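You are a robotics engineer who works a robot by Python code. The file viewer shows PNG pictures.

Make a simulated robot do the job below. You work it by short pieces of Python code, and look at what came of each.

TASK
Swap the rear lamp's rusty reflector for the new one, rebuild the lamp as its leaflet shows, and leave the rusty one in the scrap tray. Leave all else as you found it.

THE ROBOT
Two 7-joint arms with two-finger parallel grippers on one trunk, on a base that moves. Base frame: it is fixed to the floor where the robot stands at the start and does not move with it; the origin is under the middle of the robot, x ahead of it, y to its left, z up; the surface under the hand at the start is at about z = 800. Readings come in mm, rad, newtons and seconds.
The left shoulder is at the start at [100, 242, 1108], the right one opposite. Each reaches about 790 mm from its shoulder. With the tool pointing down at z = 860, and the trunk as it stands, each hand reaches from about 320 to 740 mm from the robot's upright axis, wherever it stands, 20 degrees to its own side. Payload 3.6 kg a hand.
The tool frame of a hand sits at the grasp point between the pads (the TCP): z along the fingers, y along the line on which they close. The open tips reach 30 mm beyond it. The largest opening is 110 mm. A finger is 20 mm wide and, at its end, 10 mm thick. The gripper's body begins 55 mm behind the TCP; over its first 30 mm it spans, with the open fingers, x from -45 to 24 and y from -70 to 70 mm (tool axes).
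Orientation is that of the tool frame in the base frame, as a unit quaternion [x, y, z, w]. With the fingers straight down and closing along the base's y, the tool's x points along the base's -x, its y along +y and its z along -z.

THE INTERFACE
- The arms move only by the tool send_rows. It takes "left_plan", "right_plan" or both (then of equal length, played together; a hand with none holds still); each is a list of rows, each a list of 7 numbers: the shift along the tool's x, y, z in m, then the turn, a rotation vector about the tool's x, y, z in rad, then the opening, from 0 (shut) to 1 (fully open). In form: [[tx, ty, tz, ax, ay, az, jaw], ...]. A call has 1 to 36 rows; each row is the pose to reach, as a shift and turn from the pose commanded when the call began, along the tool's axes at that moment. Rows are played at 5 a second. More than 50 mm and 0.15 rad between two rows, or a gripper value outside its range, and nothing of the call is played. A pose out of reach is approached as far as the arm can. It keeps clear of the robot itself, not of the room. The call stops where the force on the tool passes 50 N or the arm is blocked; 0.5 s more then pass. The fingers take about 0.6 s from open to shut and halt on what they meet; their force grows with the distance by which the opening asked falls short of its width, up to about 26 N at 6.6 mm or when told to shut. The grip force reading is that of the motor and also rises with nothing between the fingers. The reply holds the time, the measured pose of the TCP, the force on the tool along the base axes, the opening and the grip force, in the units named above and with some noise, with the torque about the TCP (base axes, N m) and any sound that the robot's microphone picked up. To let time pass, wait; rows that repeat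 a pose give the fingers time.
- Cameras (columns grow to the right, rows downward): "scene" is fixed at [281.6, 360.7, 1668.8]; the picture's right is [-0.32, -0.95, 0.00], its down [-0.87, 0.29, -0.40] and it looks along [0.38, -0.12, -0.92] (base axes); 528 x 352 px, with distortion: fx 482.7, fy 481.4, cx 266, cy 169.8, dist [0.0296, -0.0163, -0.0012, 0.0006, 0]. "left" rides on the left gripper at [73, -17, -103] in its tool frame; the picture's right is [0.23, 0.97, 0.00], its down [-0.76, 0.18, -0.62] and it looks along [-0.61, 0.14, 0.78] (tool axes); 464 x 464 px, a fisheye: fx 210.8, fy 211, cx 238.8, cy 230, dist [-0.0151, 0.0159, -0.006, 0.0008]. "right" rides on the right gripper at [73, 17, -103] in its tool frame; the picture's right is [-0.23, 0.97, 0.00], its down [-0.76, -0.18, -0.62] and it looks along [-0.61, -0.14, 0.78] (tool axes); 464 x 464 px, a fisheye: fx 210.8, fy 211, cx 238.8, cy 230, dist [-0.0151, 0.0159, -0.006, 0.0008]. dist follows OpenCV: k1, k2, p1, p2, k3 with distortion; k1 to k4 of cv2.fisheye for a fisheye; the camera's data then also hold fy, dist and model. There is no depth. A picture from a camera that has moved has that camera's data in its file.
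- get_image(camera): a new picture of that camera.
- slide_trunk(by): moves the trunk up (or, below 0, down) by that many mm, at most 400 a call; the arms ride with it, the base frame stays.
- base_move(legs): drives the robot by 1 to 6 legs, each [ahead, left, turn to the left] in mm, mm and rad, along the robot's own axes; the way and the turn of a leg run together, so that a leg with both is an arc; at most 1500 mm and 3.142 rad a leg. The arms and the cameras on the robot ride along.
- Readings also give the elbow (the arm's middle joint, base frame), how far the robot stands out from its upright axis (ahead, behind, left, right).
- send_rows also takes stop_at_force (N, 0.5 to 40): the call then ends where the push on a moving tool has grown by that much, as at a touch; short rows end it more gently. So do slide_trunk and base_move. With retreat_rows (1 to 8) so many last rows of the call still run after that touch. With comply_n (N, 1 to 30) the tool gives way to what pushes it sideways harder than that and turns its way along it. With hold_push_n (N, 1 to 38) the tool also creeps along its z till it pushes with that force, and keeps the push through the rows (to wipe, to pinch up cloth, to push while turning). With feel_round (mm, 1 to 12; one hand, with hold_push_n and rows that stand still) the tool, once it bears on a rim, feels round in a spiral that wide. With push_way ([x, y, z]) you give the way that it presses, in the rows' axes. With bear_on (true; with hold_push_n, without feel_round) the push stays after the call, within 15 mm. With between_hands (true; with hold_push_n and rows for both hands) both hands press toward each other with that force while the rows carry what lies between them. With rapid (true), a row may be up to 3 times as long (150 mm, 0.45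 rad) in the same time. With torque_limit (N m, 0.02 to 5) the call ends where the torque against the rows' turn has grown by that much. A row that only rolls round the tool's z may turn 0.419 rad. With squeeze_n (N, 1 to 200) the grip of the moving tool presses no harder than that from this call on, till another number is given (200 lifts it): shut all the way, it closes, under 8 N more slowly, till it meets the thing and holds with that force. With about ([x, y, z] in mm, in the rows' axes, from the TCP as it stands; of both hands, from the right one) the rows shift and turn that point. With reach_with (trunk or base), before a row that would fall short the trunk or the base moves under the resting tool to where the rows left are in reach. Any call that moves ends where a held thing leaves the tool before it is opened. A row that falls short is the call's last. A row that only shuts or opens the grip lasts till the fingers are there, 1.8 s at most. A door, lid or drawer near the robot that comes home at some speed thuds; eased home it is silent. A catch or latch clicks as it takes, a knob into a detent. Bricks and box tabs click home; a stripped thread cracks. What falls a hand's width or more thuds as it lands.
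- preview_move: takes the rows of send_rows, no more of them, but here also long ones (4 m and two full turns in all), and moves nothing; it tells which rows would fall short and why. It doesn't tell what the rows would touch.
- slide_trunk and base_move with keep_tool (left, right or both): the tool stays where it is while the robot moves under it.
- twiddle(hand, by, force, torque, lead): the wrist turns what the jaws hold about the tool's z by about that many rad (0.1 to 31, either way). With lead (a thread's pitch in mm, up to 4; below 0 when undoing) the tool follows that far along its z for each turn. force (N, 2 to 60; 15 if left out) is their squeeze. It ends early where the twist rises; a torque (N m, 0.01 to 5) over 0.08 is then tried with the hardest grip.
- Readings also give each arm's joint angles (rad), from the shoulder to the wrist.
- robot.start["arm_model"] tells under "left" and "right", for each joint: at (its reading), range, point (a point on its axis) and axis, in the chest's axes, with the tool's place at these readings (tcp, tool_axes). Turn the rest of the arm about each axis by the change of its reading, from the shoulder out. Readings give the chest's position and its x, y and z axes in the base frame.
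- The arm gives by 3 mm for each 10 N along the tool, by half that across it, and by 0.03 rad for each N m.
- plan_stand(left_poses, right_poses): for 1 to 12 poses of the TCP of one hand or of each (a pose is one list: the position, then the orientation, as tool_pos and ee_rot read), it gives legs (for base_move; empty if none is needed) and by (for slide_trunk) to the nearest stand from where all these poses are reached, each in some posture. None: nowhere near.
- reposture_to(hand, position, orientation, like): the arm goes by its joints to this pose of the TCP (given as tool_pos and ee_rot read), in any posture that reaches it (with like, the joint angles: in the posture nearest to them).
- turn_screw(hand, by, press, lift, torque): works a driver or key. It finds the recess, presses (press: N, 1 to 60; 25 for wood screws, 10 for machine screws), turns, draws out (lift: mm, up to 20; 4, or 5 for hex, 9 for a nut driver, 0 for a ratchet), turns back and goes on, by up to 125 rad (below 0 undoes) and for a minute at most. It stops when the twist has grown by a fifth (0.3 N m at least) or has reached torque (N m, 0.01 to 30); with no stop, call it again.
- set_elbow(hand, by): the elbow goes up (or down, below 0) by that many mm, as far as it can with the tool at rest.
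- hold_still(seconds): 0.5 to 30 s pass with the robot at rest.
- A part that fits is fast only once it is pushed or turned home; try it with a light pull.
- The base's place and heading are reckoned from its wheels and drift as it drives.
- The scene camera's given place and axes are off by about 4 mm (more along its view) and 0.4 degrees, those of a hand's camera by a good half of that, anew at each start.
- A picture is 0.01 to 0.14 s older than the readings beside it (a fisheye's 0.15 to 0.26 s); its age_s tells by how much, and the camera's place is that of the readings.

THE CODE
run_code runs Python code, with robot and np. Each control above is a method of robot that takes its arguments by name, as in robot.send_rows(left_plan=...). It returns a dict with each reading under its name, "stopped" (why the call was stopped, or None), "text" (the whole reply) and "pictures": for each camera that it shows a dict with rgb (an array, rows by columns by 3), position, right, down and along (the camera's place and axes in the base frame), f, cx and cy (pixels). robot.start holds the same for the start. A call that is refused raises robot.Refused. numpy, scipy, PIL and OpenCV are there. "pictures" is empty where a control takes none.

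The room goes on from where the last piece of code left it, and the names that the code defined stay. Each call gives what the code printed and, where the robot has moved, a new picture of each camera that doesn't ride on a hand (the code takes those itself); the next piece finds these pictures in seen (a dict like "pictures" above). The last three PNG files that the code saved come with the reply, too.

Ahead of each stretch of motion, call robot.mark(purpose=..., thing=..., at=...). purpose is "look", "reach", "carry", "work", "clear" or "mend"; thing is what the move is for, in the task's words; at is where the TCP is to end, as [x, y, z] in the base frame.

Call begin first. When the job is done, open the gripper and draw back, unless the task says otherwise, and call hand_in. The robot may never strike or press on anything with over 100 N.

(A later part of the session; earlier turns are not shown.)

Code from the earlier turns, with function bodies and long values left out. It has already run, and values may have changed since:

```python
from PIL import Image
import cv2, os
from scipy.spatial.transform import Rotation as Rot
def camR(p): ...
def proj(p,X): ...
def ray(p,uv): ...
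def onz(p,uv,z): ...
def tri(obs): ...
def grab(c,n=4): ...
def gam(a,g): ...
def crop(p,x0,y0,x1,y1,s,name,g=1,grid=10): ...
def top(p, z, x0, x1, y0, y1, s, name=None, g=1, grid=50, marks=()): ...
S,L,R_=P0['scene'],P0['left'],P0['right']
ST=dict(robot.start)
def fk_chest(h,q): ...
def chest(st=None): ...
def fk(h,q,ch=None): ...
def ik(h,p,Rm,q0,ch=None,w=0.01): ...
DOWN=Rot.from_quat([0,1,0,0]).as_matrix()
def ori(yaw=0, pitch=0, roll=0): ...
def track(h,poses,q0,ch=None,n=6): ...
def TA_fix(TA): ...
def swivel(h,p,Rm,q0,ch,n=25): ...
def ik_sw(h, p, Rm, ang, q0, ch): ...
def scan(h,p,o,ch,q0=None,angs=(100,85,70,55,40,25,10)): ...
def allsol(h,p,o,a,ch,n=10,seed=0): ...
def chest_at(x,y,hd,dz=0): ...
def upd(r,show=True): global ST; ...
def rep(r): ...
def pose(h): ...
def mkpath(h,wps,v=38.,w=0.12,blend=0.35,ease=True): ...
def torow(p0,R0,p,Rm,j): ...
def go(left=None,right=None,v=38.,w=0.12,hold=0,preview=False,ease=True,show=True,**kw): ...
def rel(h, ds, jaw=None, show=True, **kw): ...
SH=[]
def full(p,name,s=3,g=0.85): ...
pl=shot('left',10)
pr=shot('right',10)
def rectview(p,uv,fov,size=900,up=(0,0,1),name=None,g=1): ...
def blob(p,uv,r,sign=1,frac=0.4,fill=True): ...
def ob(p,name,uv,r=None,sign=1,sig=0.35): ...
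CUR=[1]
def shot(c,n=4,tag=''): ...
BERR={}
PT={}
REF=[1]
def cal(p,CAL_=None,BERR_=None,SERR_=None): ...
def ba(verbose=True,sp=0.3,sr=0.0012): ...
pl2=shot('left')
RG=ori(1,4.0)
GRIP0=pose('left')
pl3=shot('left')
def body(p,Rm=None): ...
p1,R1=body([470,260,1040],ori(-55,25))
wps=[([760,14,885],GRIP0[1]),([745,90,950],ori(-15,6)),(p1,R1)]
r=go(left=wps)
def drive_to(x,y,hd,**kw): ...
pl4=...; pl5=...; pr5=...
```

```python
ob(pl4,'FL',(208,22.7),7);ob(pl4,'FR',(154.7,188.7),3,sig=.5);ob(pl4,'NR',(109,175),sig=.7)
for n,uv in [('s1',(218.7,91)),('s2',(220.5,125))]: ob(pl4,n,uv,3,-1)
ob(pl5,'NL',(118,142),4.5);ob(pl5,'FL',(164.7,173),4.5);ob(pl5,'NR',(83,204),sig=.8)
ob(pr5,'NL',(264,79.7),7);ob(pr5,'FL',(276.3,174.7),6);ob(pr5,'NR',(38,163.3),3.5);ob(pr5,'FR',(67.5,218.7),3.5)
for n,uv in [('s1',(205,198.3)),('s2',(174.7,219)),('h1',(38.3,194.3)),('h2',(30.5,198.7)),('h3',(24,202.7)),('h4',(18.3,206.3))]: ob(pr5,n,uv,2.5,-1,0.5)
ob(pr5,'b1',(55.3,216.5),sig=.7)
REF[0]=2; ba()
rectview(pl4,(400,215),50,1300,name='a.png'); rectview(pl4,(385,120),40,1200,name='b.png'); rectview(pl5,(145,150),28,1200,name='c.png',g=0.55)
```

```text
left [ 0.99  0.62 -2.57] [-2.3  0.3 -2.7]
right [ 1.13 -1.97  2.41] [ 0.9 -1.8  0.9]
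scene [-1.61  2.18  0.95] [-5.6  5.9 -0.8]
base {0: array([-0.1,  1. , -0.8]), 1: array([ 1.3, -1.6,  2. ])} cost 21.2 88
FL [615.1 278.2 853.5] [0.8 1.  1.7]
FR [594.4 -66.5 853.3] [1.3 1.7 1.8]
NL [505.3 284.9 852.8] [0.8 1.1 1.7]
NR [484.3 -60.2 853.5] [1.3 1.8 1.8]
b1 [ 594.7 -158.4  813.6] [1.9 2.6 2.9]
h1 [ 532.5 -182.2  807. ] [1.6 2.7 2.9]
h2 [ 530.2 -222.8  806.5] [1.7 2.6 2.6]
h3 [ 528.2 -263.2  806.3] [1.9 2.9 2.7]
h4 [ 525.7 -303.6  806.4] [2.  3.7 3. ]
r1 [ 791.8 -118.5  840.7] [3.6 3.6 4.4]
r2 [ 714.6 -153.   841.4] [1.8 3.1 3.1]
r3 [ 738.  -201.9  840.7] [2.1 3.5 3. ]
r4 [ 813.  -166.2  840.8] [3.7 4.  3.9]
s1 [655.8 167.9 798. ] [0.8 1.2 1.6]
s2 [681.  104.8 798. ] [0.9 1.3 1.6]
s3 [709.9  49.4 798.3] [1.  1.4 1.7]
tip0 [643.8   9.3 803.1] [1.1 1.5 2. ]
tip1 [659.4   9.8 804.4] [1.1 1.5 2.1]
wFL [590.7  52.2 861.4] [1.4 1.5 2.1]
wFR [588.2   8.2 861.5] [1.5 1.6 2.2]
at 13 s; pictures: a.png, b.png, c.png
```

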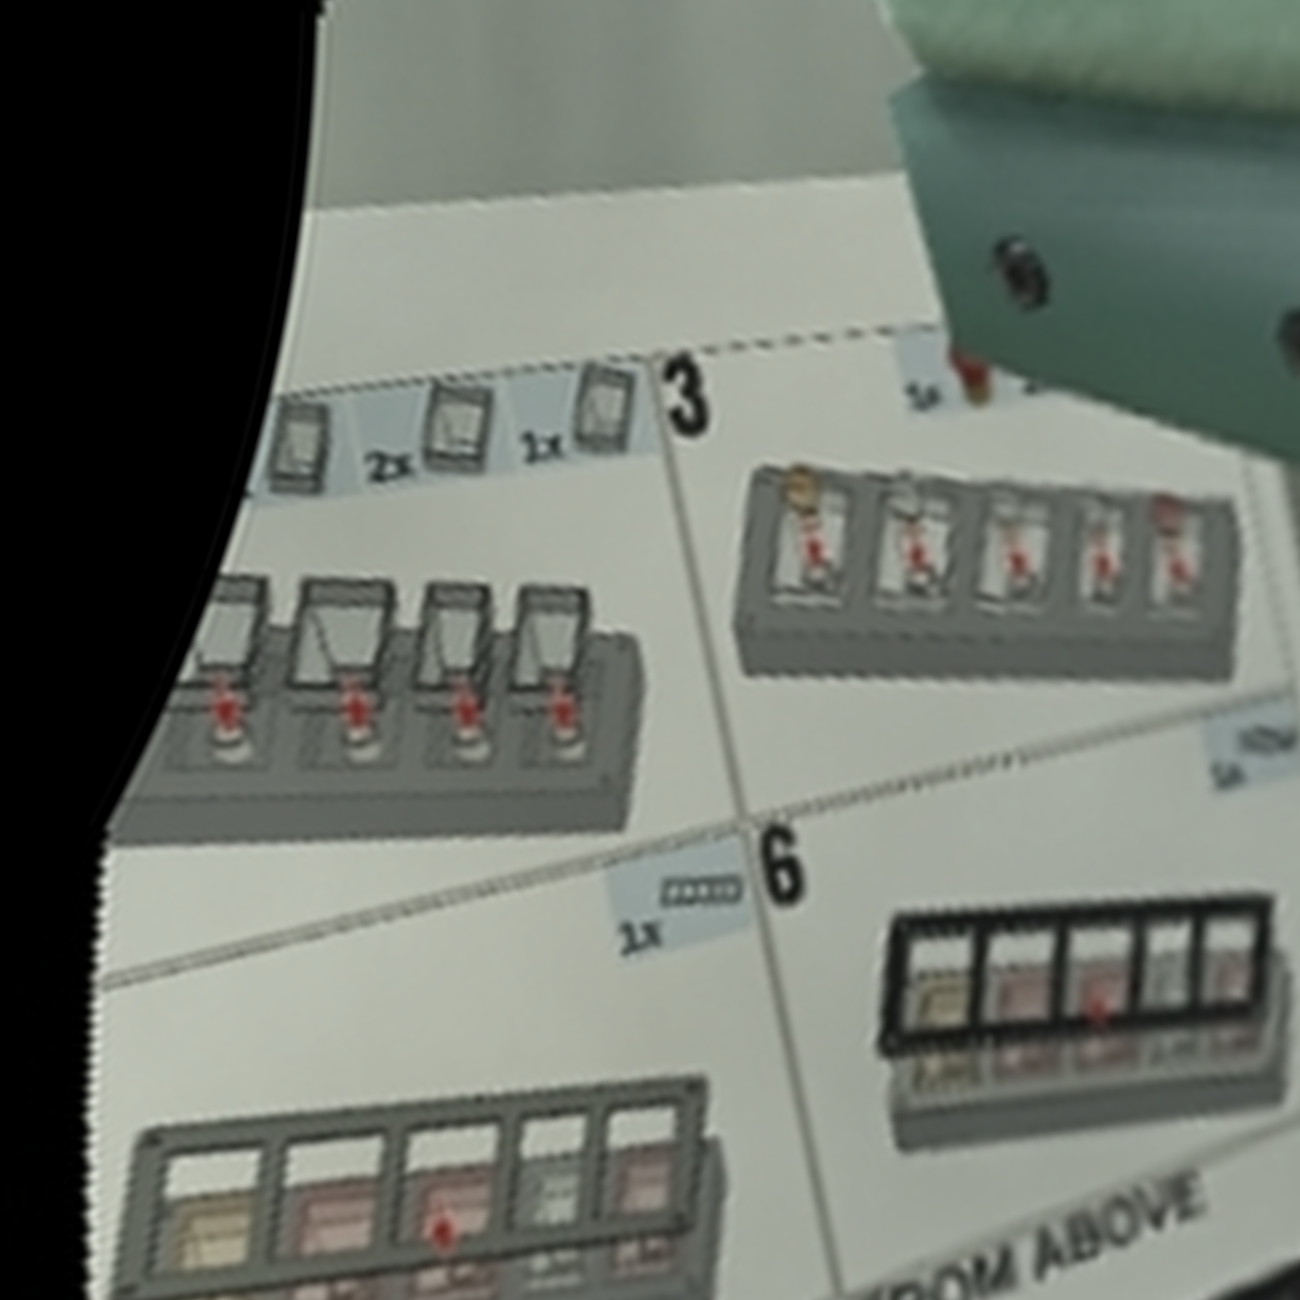

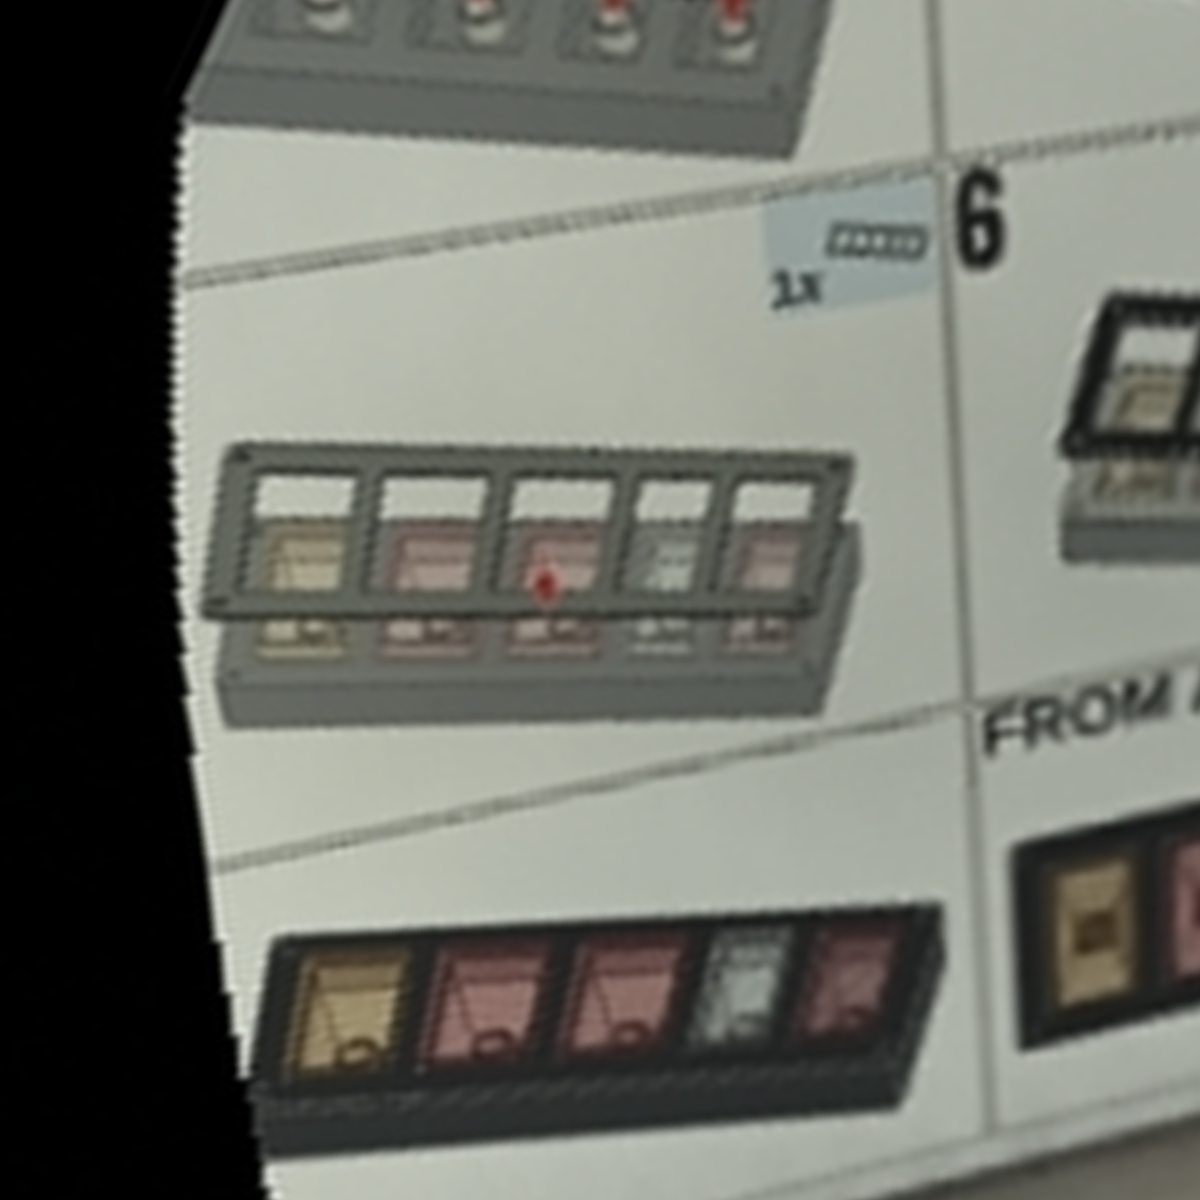

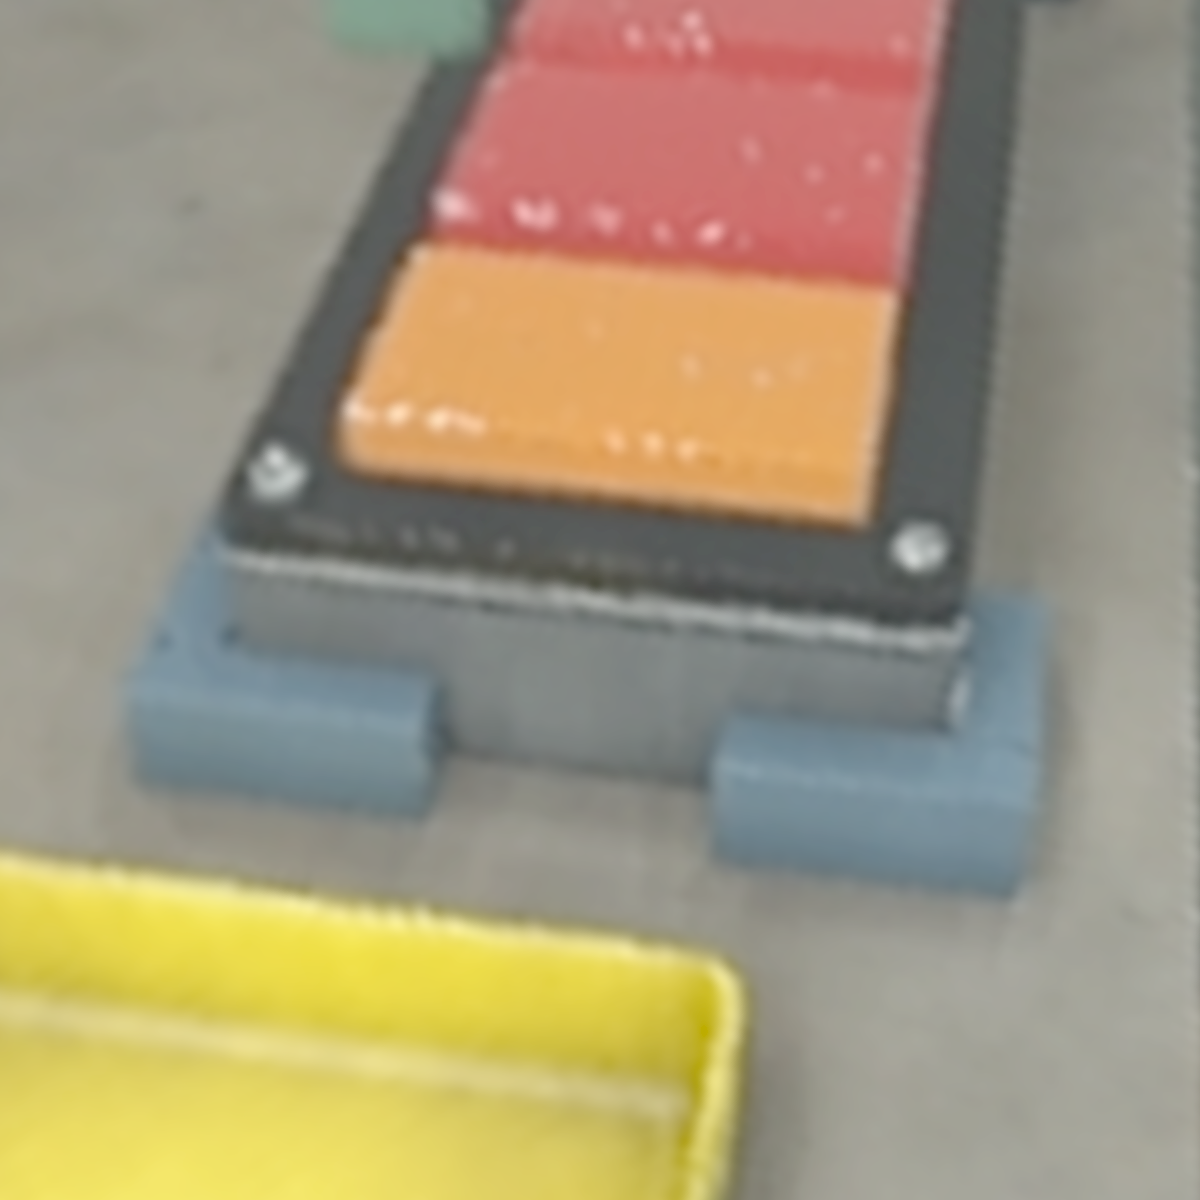

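```python
def lampframe():
    global LC,LR,LYAW
    sc=np.array([PT[n] for n in ['NL','FL','FR','NR']]); LC=sc.mean(0); v=(sc[0]+sc[1]-sc[2]-sc[3]); LYAW=np.degrees(np.arctan2(-v[0],v[1])); LR=Rot.from_euler('z',LYAW,degrees=True).as_matrix(); LC[2]=0
lampframe(); print(LC,LYAW)
def W(u,v,z): return LC+LR@np.array([u,v,z],float)
def Lf(p): return (np.asarray(p,float)-LC)@LR
def ltop(p,z,u0,u1,v0,v1,s,name=None,g=0.7,grid=10,marks=(),lines=()):
    q=cal(p); q['position']=Lf(q['position'])
    for k in ['right','down','along']: q[k]=q[k]@LR
    o=top(q,z,u0,u1,v0,v1,s,None,g,grid,marks)
    for (a,b) in lines: cv2.line(o,(int(round((v1-a[1])*s)),int(round((u1-a[0])*s))),(int(round((v1-b[1])*s)),int(round((u1-b[0])*s))),(255,0,255),1)
    if name: Image.fromarray(o).save(name)
    return o
ltop(pr5,861.5,-80,80,-20,200,7,'a.png');ltop(pr,861.5,-80,80,-200,20,7,'b.png')
for a,b in [('r1','r2'),('r2','r3'),('r3','r4'),('r4','r1')]: print(np.linalg.norm(PT[a]-PT[b]))
```

```text
[549.7995452  109.11839685   0.        ] -3.4563113204514155
84.54473642049011
54.2669594495642
83.09200883104522
52.126621711059265
at 13 s; pictures: a.png, b.png
```

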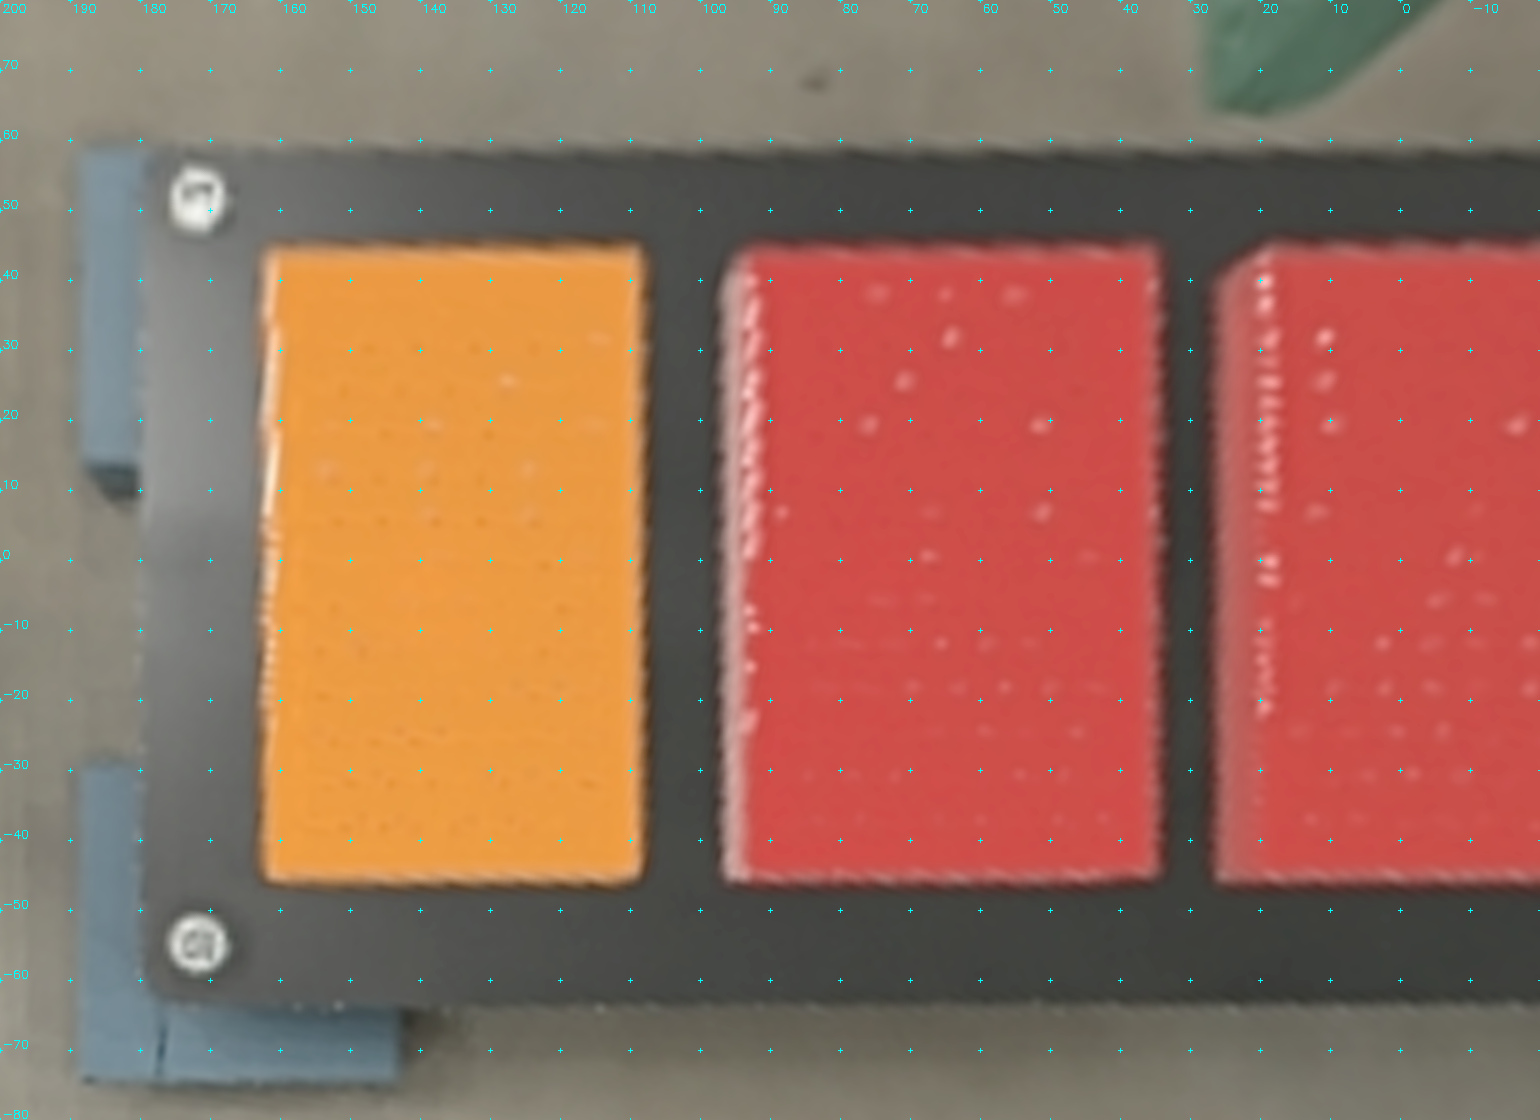

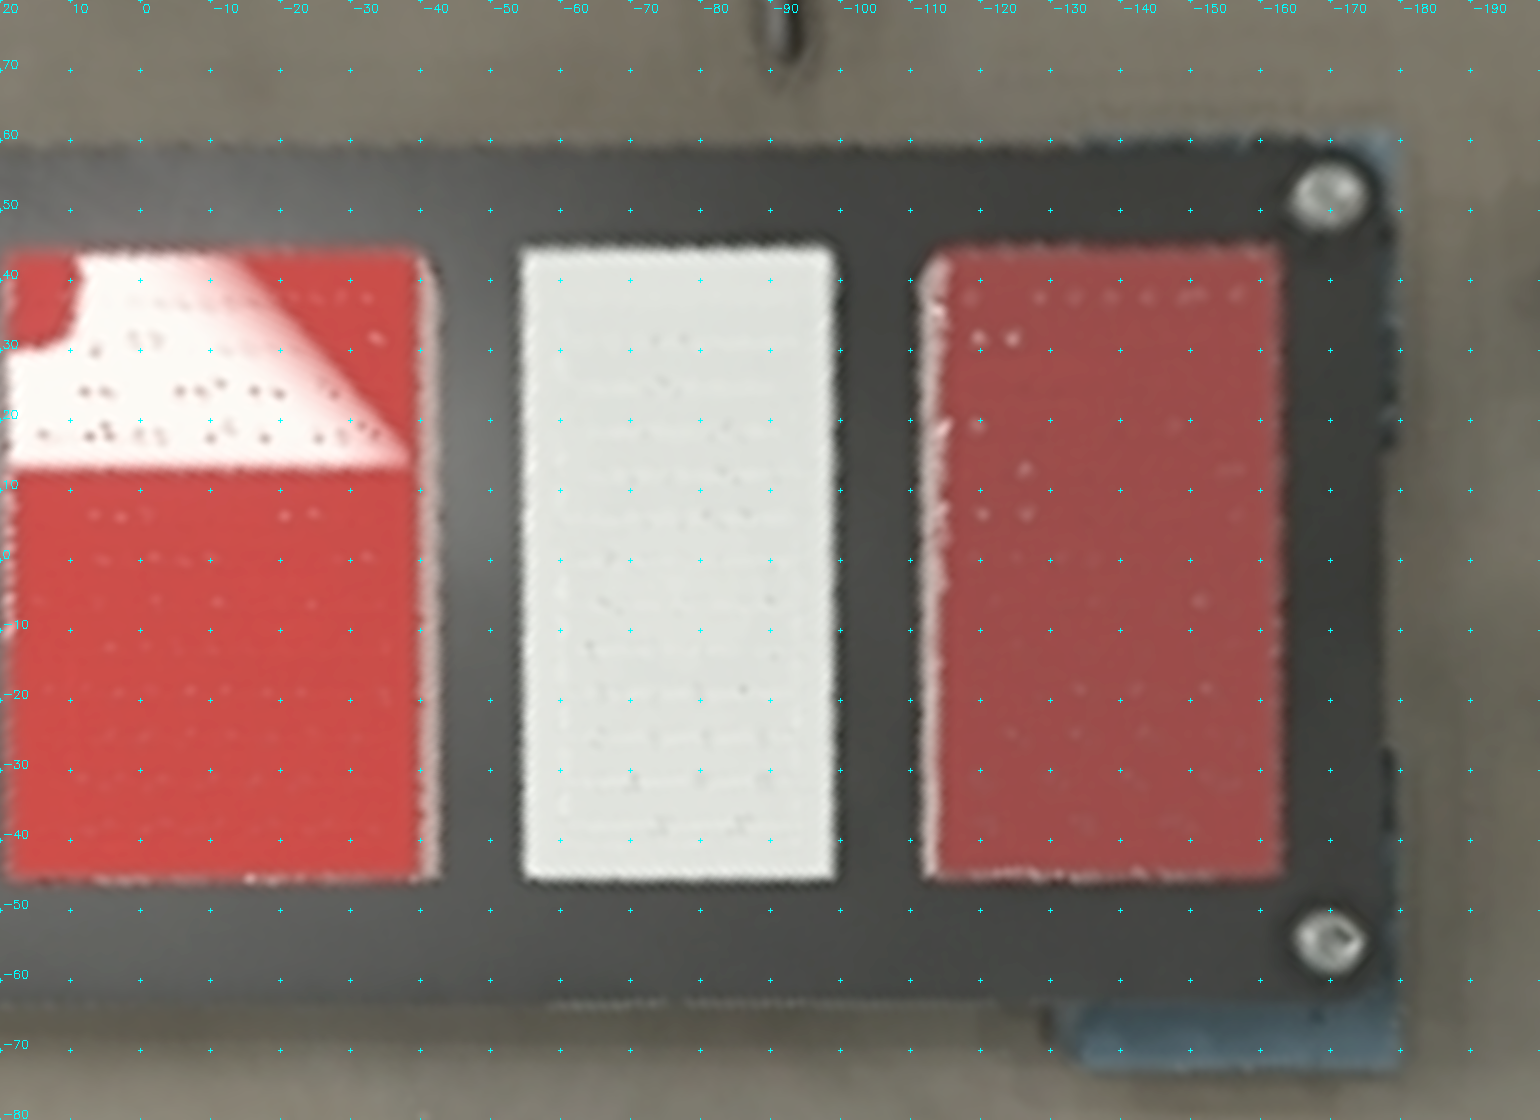

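```python
ps5=shot('scene')
def intool(h,X): p,Rm=pose(h); return (np.asarray(X,float)-p)@Rm
def fromtool(h,X): p,Rm=pose(h); return np.asarray(X,float)@Rm.T+p
a=crop(ps5,40,110,160,260,7,None,g=.8); b=crop(pl5,230,15,300,165,7,None,g=.8); Image.fromarray(np.hstack([a,b])).save('a.png')
p0,R0=GRIP0; off=np.array([BERR[1][0],BERR[1][1],0])
print('tip in L',(PT['tip0']-off-p0)@R0)
RLh=ori(-90,45); pLh=np.array([600,400,1050.])
def rpose(pL,RL,back,o=(0,0,20.5),a=None):
    a=RL[:,0] if a is None else a; y=-RL[:,2]; y=y-a*(y@a); y/=np.linalg.norm(y)
    return pL+RL@np.array(o)-back*a,np.c_[np.cross(y,a),y,a]
pRp,RRh=rpose(pLh,RLh,130); print(pRp,RRh.round(2))
track('left',[(pLh,RLh)],ST['left_joint angles'])
track('right',[(pRp,RRh),(rpose(pLh,RLh,57)[0],RRh)],ST['right_joint angles'])
go(left=[(pLh,RLh)],right=[(pRp,RRh,0.5)],preview=True)
```

```text
tip in L [121.77439715   1.60905403  21.09517653]
[ 600.          293.58042943 1127.42819254] [[-1.   -0.   -0.  ]
 [-0.    0.71  0.71]
 [ 0.    0.71 -0.71]]
left [ 600.  400. 1050.] err 0.0 0.0 q [ 1.26  0.79 -0.58  1.97  2.44 -1.89  0.12] elbow [ 440.  702. 1011.]
right [ 600.          293.58042943 1127.42819254] err 0.0 0.0 q [ 1.83  0.39 -1.11  1.75 -1.75  1.49 -2.17] elbow [ 527.  -88. 1130.]
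right [ 600.          345.19922446 1075.80939751] err 0.0 0.0 q [ 1.75  0.27 -1.18  1.73 -1.85  1.38 -2.09] elbow [ 537.  -51. 1104.]
9 rows; every row is in reach
at 13 s; pictures: scene, a.png
```

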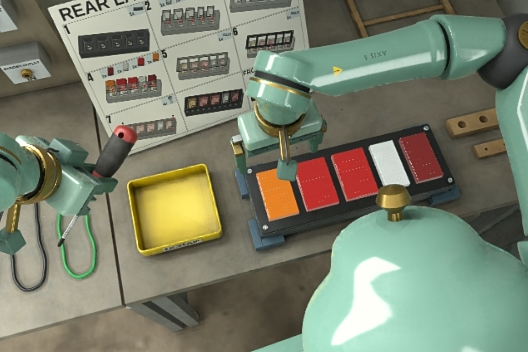

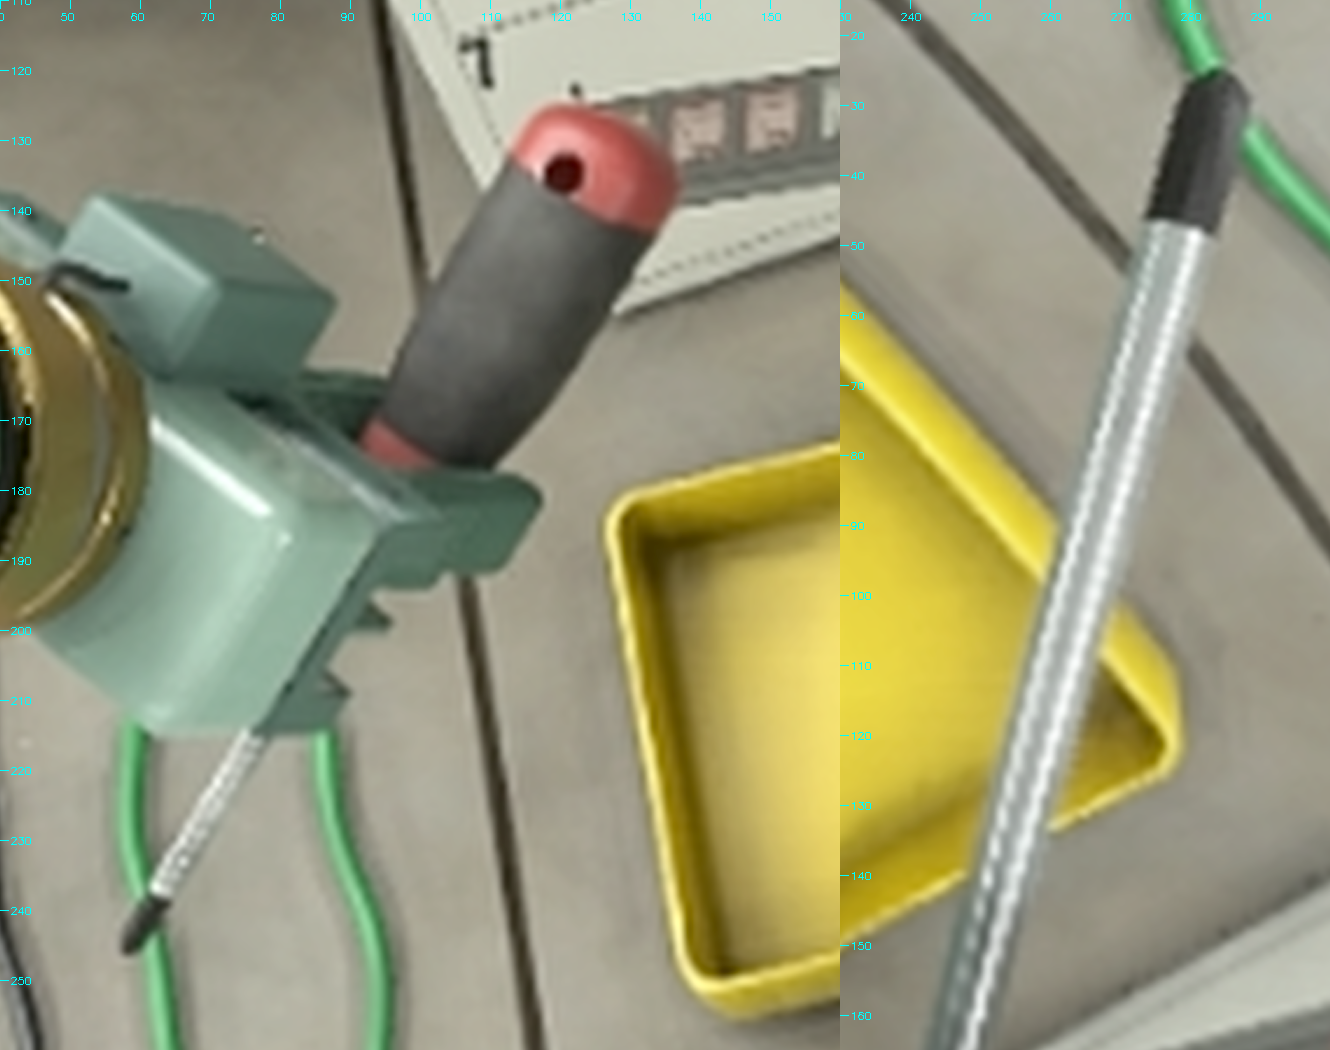

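```python
pRp,RRh=rpose(pLh,RLh,138)
robot.mark(purpose='reach',thing='screwdriver handle, from behind',at=pRp.round().tolist())
r=go(left=[(pLh,RLh)],right=[([594,250,1105],Rot.from_rotvec(Rot.from_matrix(RRh@DOWN.T).as_rotvec()*0.75).as_matrix()@DOWN,0.55),(pRp,RRh,0.5)])
pl6=shot('left'); pr6=shot('right'); ps6=shot('scene'); full(pl6,'a.png');full(pr6,'b.png');full(ps6,'c.png')
```

```text
stopped: None t 16.2
  left [599.9, 400.1, 1050.2] F [-0.5, 0.5, -0.6] T [0.02, 0.02, 0.02] w 26.4 25.6 q [1.26, 0.8, -0.58, 1.98, 2.44, -1.88, 0.12] elb [438.4, 702.9, 1011.4]
  right [598.9, 287.4, 1133.9] F [-0.5, -0.3, -0.5] T [-0.03, -0.01, 0.02] w 54.8 0.0 q [1.85, 0.42, -1.12, 1.76, -1.72, 1.49, -2.17] elb [524.2, -94.6, 1136.1]
  > left joints allow a turn about the tool's z of: [3.84, -3.665]
  > right joints allow a turn about the tool's z of: [5.76, -0.698]
at 16 s; pictures: scene, a.png, b.png, c.png
```

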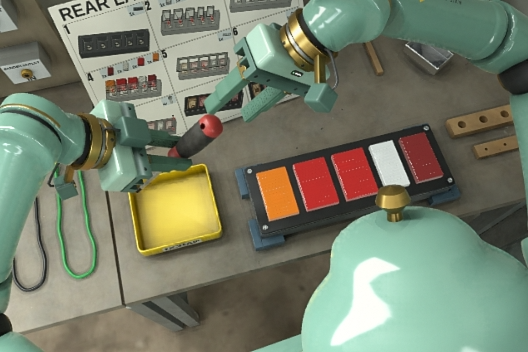

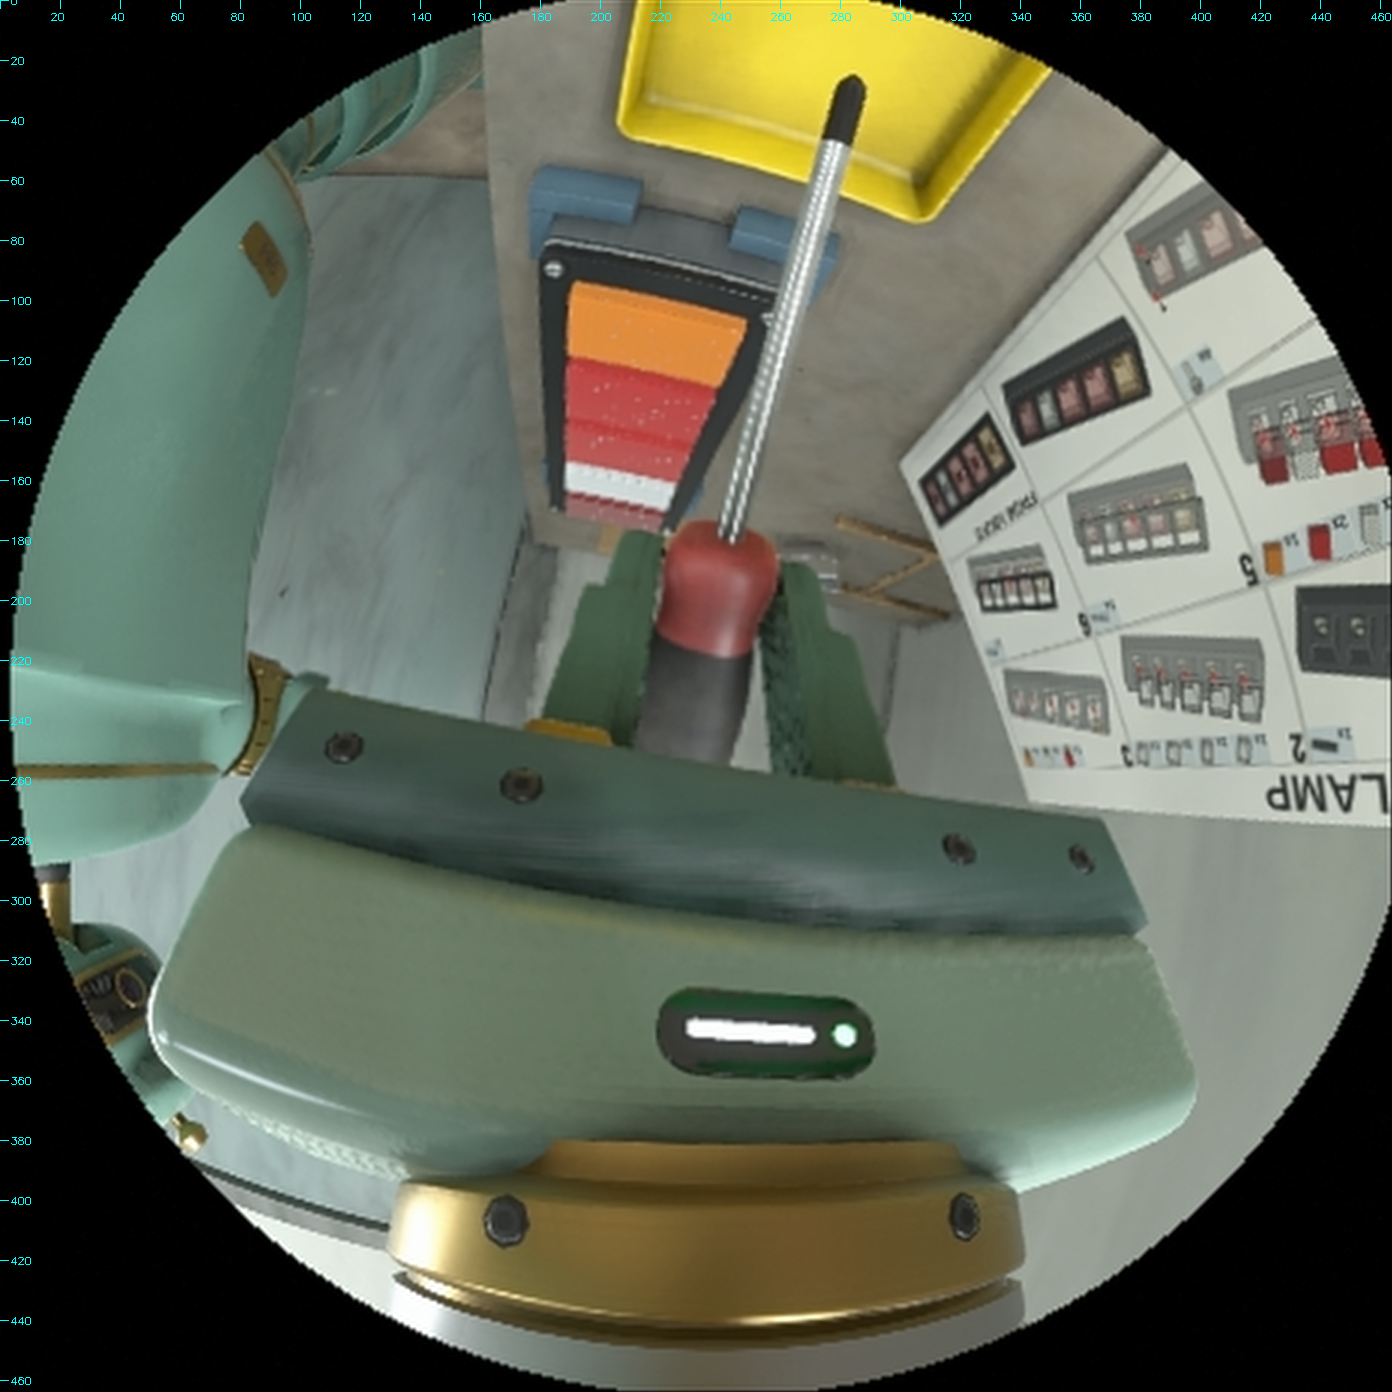

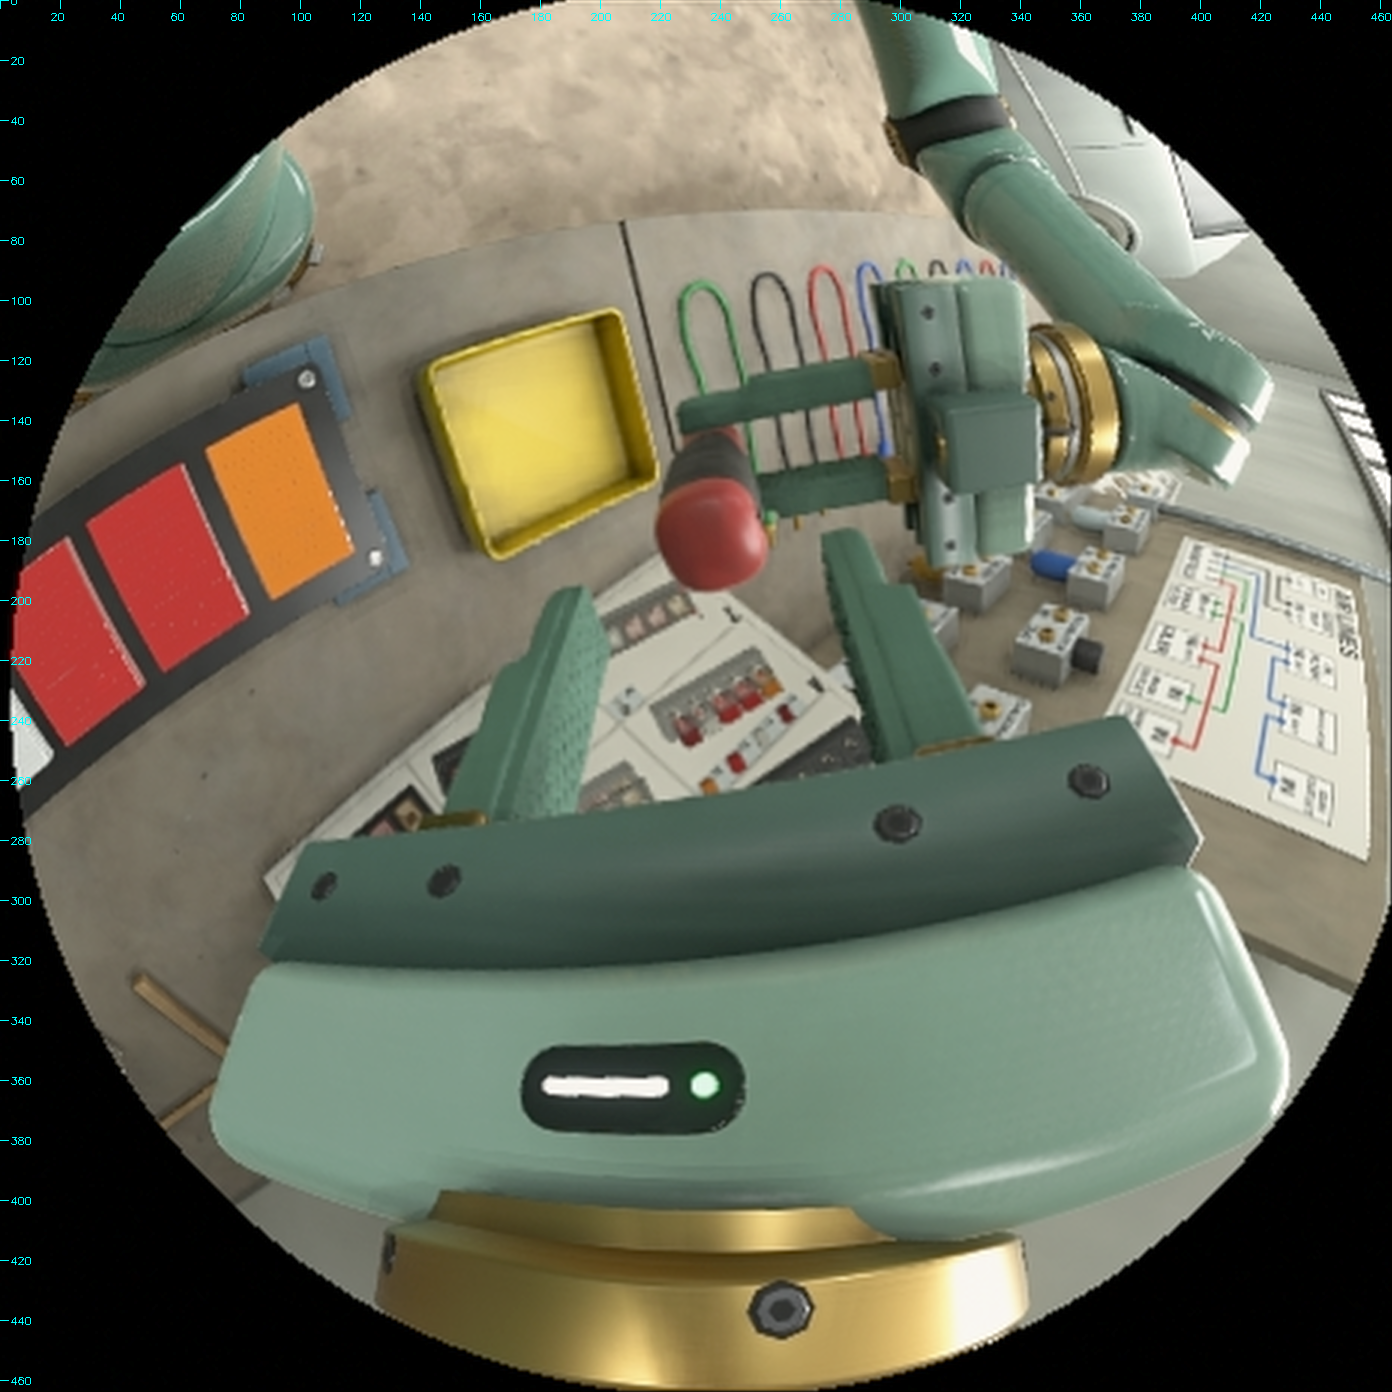

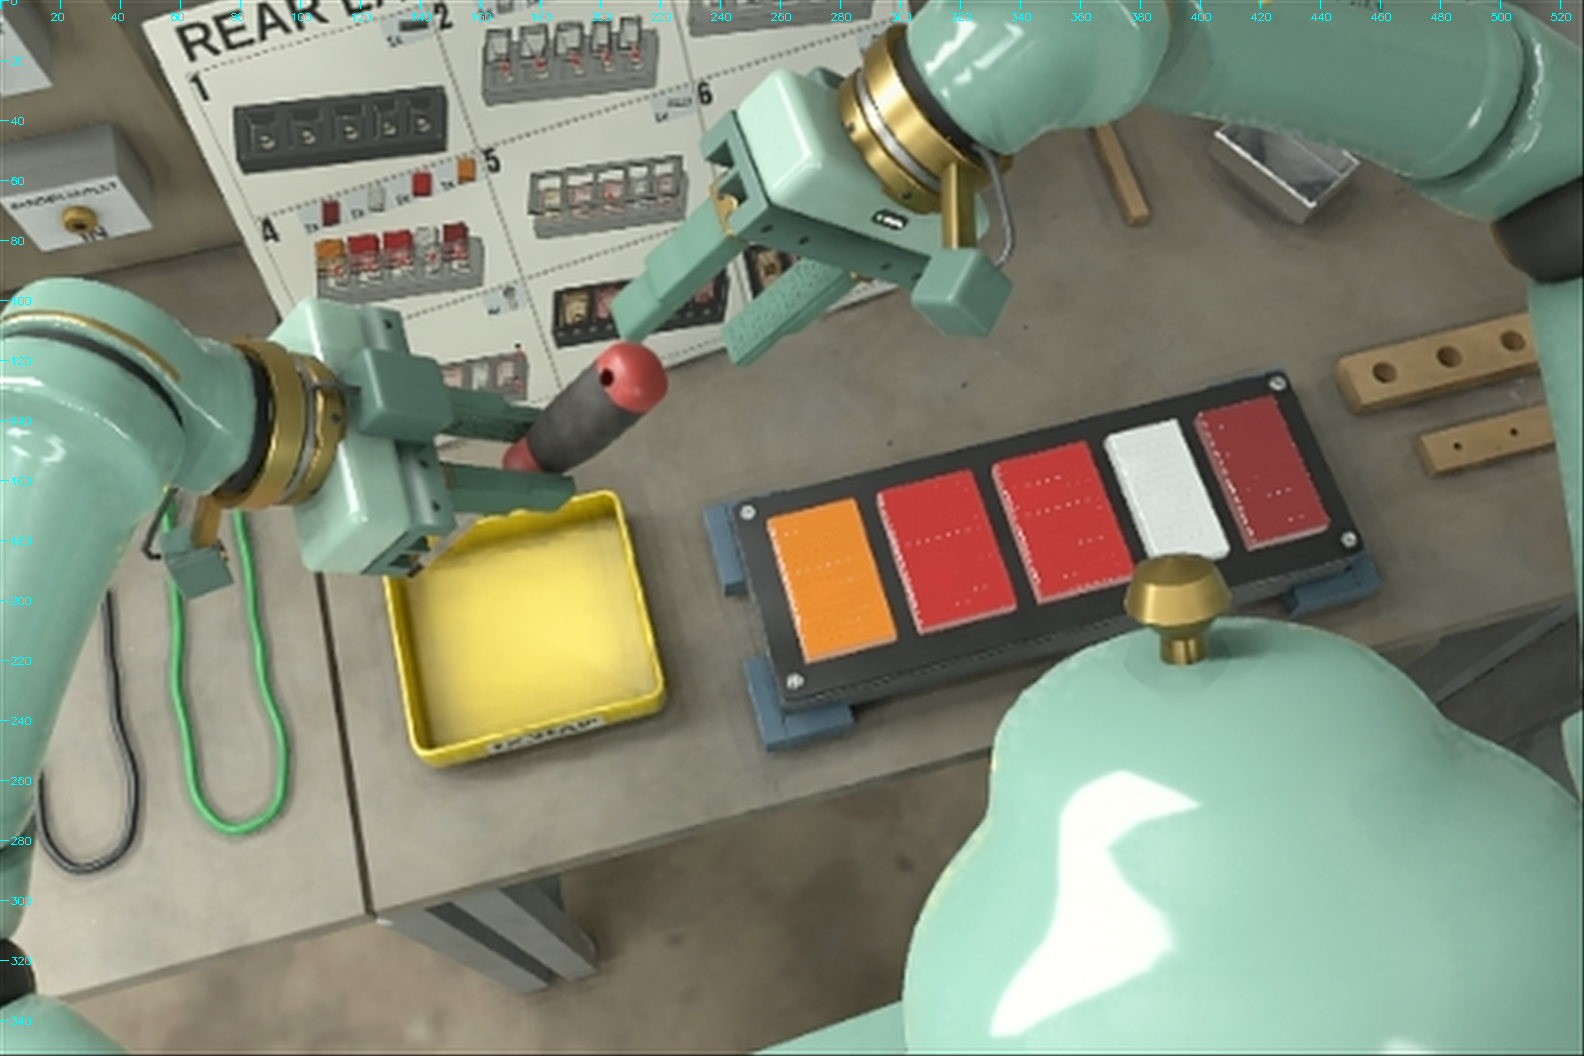

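```python
ob(pl6,'NL',(184.3,89.7),5);ob(pr6,'NL',(102.3,126.3),4.5);ob(pr6,'FL',(125.3,185.7),4.5)
for n,uv in [('s1',(84,230.5)),('s2',(68.3,258))]: ob(pr6,n,uv,3,-1)
ob(ps6,'b1',(461.3,124),6,-1,.5)
X,e=tri([(cal(pr6),(237.2,177.5)),(cal(ps6),(211,125.4))]); print('butt',X,e,'L',intool('left',X).round(1),'R',intool('right',X).round(1))
X,e=tri([(cal(pl6),(284.4,25)),(cal(ps6),(136.5,191.5))]); print('tip',X,e,'L',intool('left',X).round(1),'R',intool('right',X).round(1))
# left camera rays against the plane z_L=21
def onplane(p,uv,P0_,n): v=ray(p,uv); return p['position']+v*((P0_-p['position'])@n)/(v@n)
pL,RL=pose('left')
for uv in [(284.4,25),(278.5,47),(243.2,179),(240.3,190),(233.5,225)]: print(uv,intool('left',onplane(cal(pl6),uv,pL+21*RL[:,2],RL[:,2])).round(1))
# finger tips in their own cameras
for h,p,uvs in [('left',pl6,[(221.3,177.5),(260.8,187)]),('right',pr6,[(194.3,195.8),(273.7,177.7)])]:
    pp,Rr=pose(h)
    print(h,[intool(h,onplane(cal(p),uv,pp+30*Rr[:,2],Rr[:,2])).round(1) for uv in uvs])
a=crop(pr6,180,120,300,220,7,None,g=.8); b=crop(pl6,190,150,310,250,7,None,g=.8); Image.fromarray(np.vstack([a,b])).save('a.png')
```

```text
butt [ 597.   331.6 1090.3] [[0.2, 0.3], [0.1, 0.2]] L [-76.8  -3.1  20.2] R [ 1.8  0.6 62.1]
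tip [597.3 468.7 948.3] [[0.9, 0.9], [-0.1, 0.5]] L [120.6  -2.5  23.4] R [  1.3  -2.2 259.4]
(284.4, 25) [120.1  -3.4  21. ]
(278.5, 47) [105.3  -3.   21. ]
(243.2, 179) [19.1 -1.9 21. ]
(240.3, 190) [10.8 -1.9 21. ]
(233.5, 225) [-19.   0.  21.]
left [array([ 12.8, -15.9,  30. ]), array([12. , 12.9, 30. ])]
right [array([  9.8, -28.5,  30. ]), array([10.8, 28. , 30. ])]
at 16 s; pictures: a.png
```

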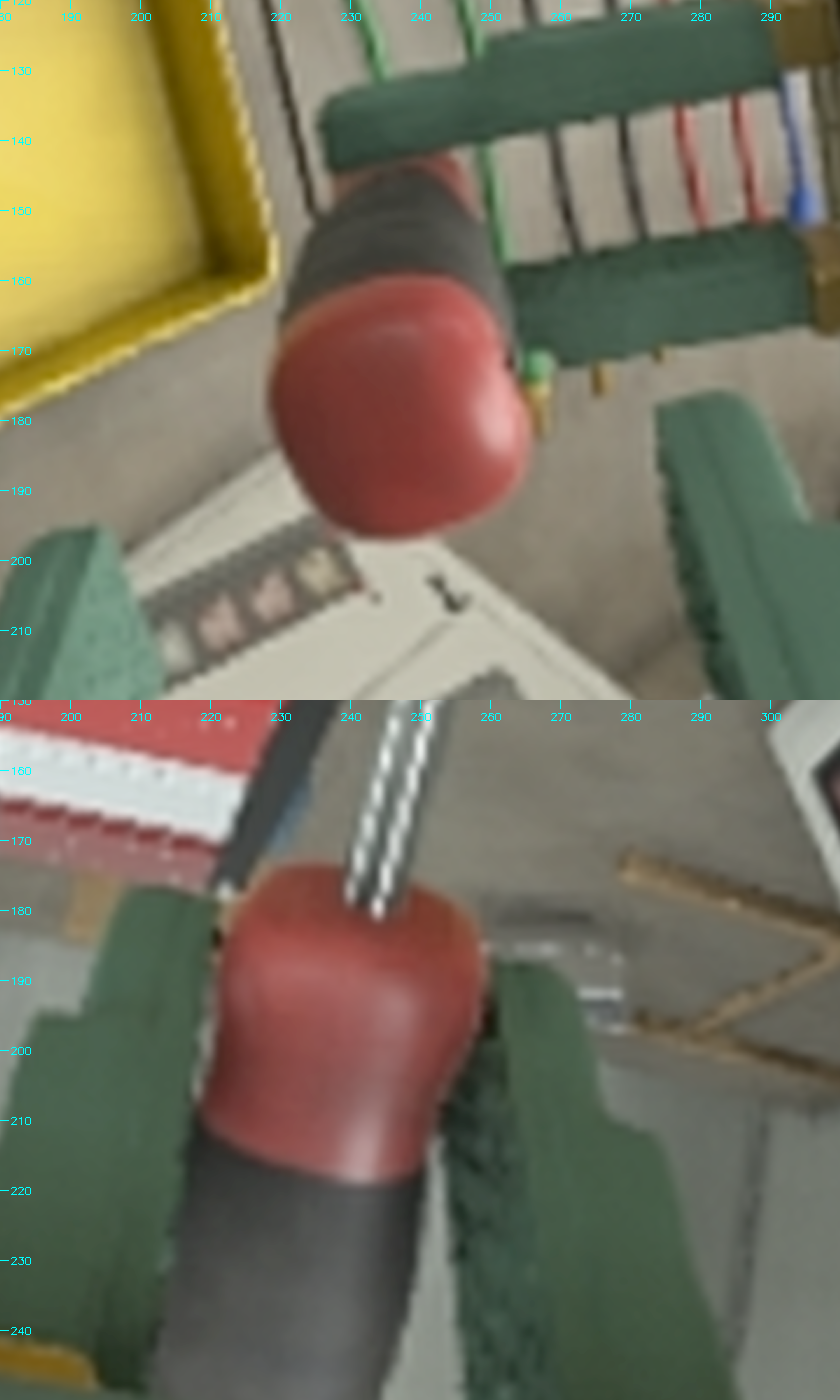

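```python
FOB=[]  # (shot, point in own tool frame, uv)
def fob(p,w,uva,uvb):
    FOB.append((p['i'],np.array([10,-w/2,30.]),np.array(uva))); FOB.append((p['i'],np.array([10,w/2,30.]),np.array(uvb)))
a=np.hstack([crop(pl2,180,160,220,200,12,None,g=.7),crop(pl2,260,180,300,220,12,None,g=.7),crop(L,140,160,180,200,12,None,g=.7)])
b=np.hstack([crop(pr5,140,195,180,235,12,None,g=.7),crop(pr5,300,160,340,200,12,None,g=.7),crop(pl,295,190,335,230,12,None,g=.7)])
Image.fromarray(np.vstack([a,b])).save('a.png')
pts=fromtool('left',[[-10,-13.2,30],[10,-13.2,30],[-10,-23.2,30],[-10,13.2,-20]])
print(proj(cal(pr6),pts).round(1), proj(cal(ps6),pts).round(1))
a=crop(pr6,215,120,300,180,14,None,g=.7); b=crop(ps6,140,125,225,180,14,None,g=.7); Image.fromarray(np.vstack([a,b])).save('b.png')
```

```text
[[227.  147.2]
 [227.9 142.6]
 [224.6 138.8]
 [275.7 159.5]] [[189.8 157.2]
 [181.8 164. ]
 [191.7 163.3]
 [156.3 137.5]]
at 16 s; pictures: a.png, b.png
```

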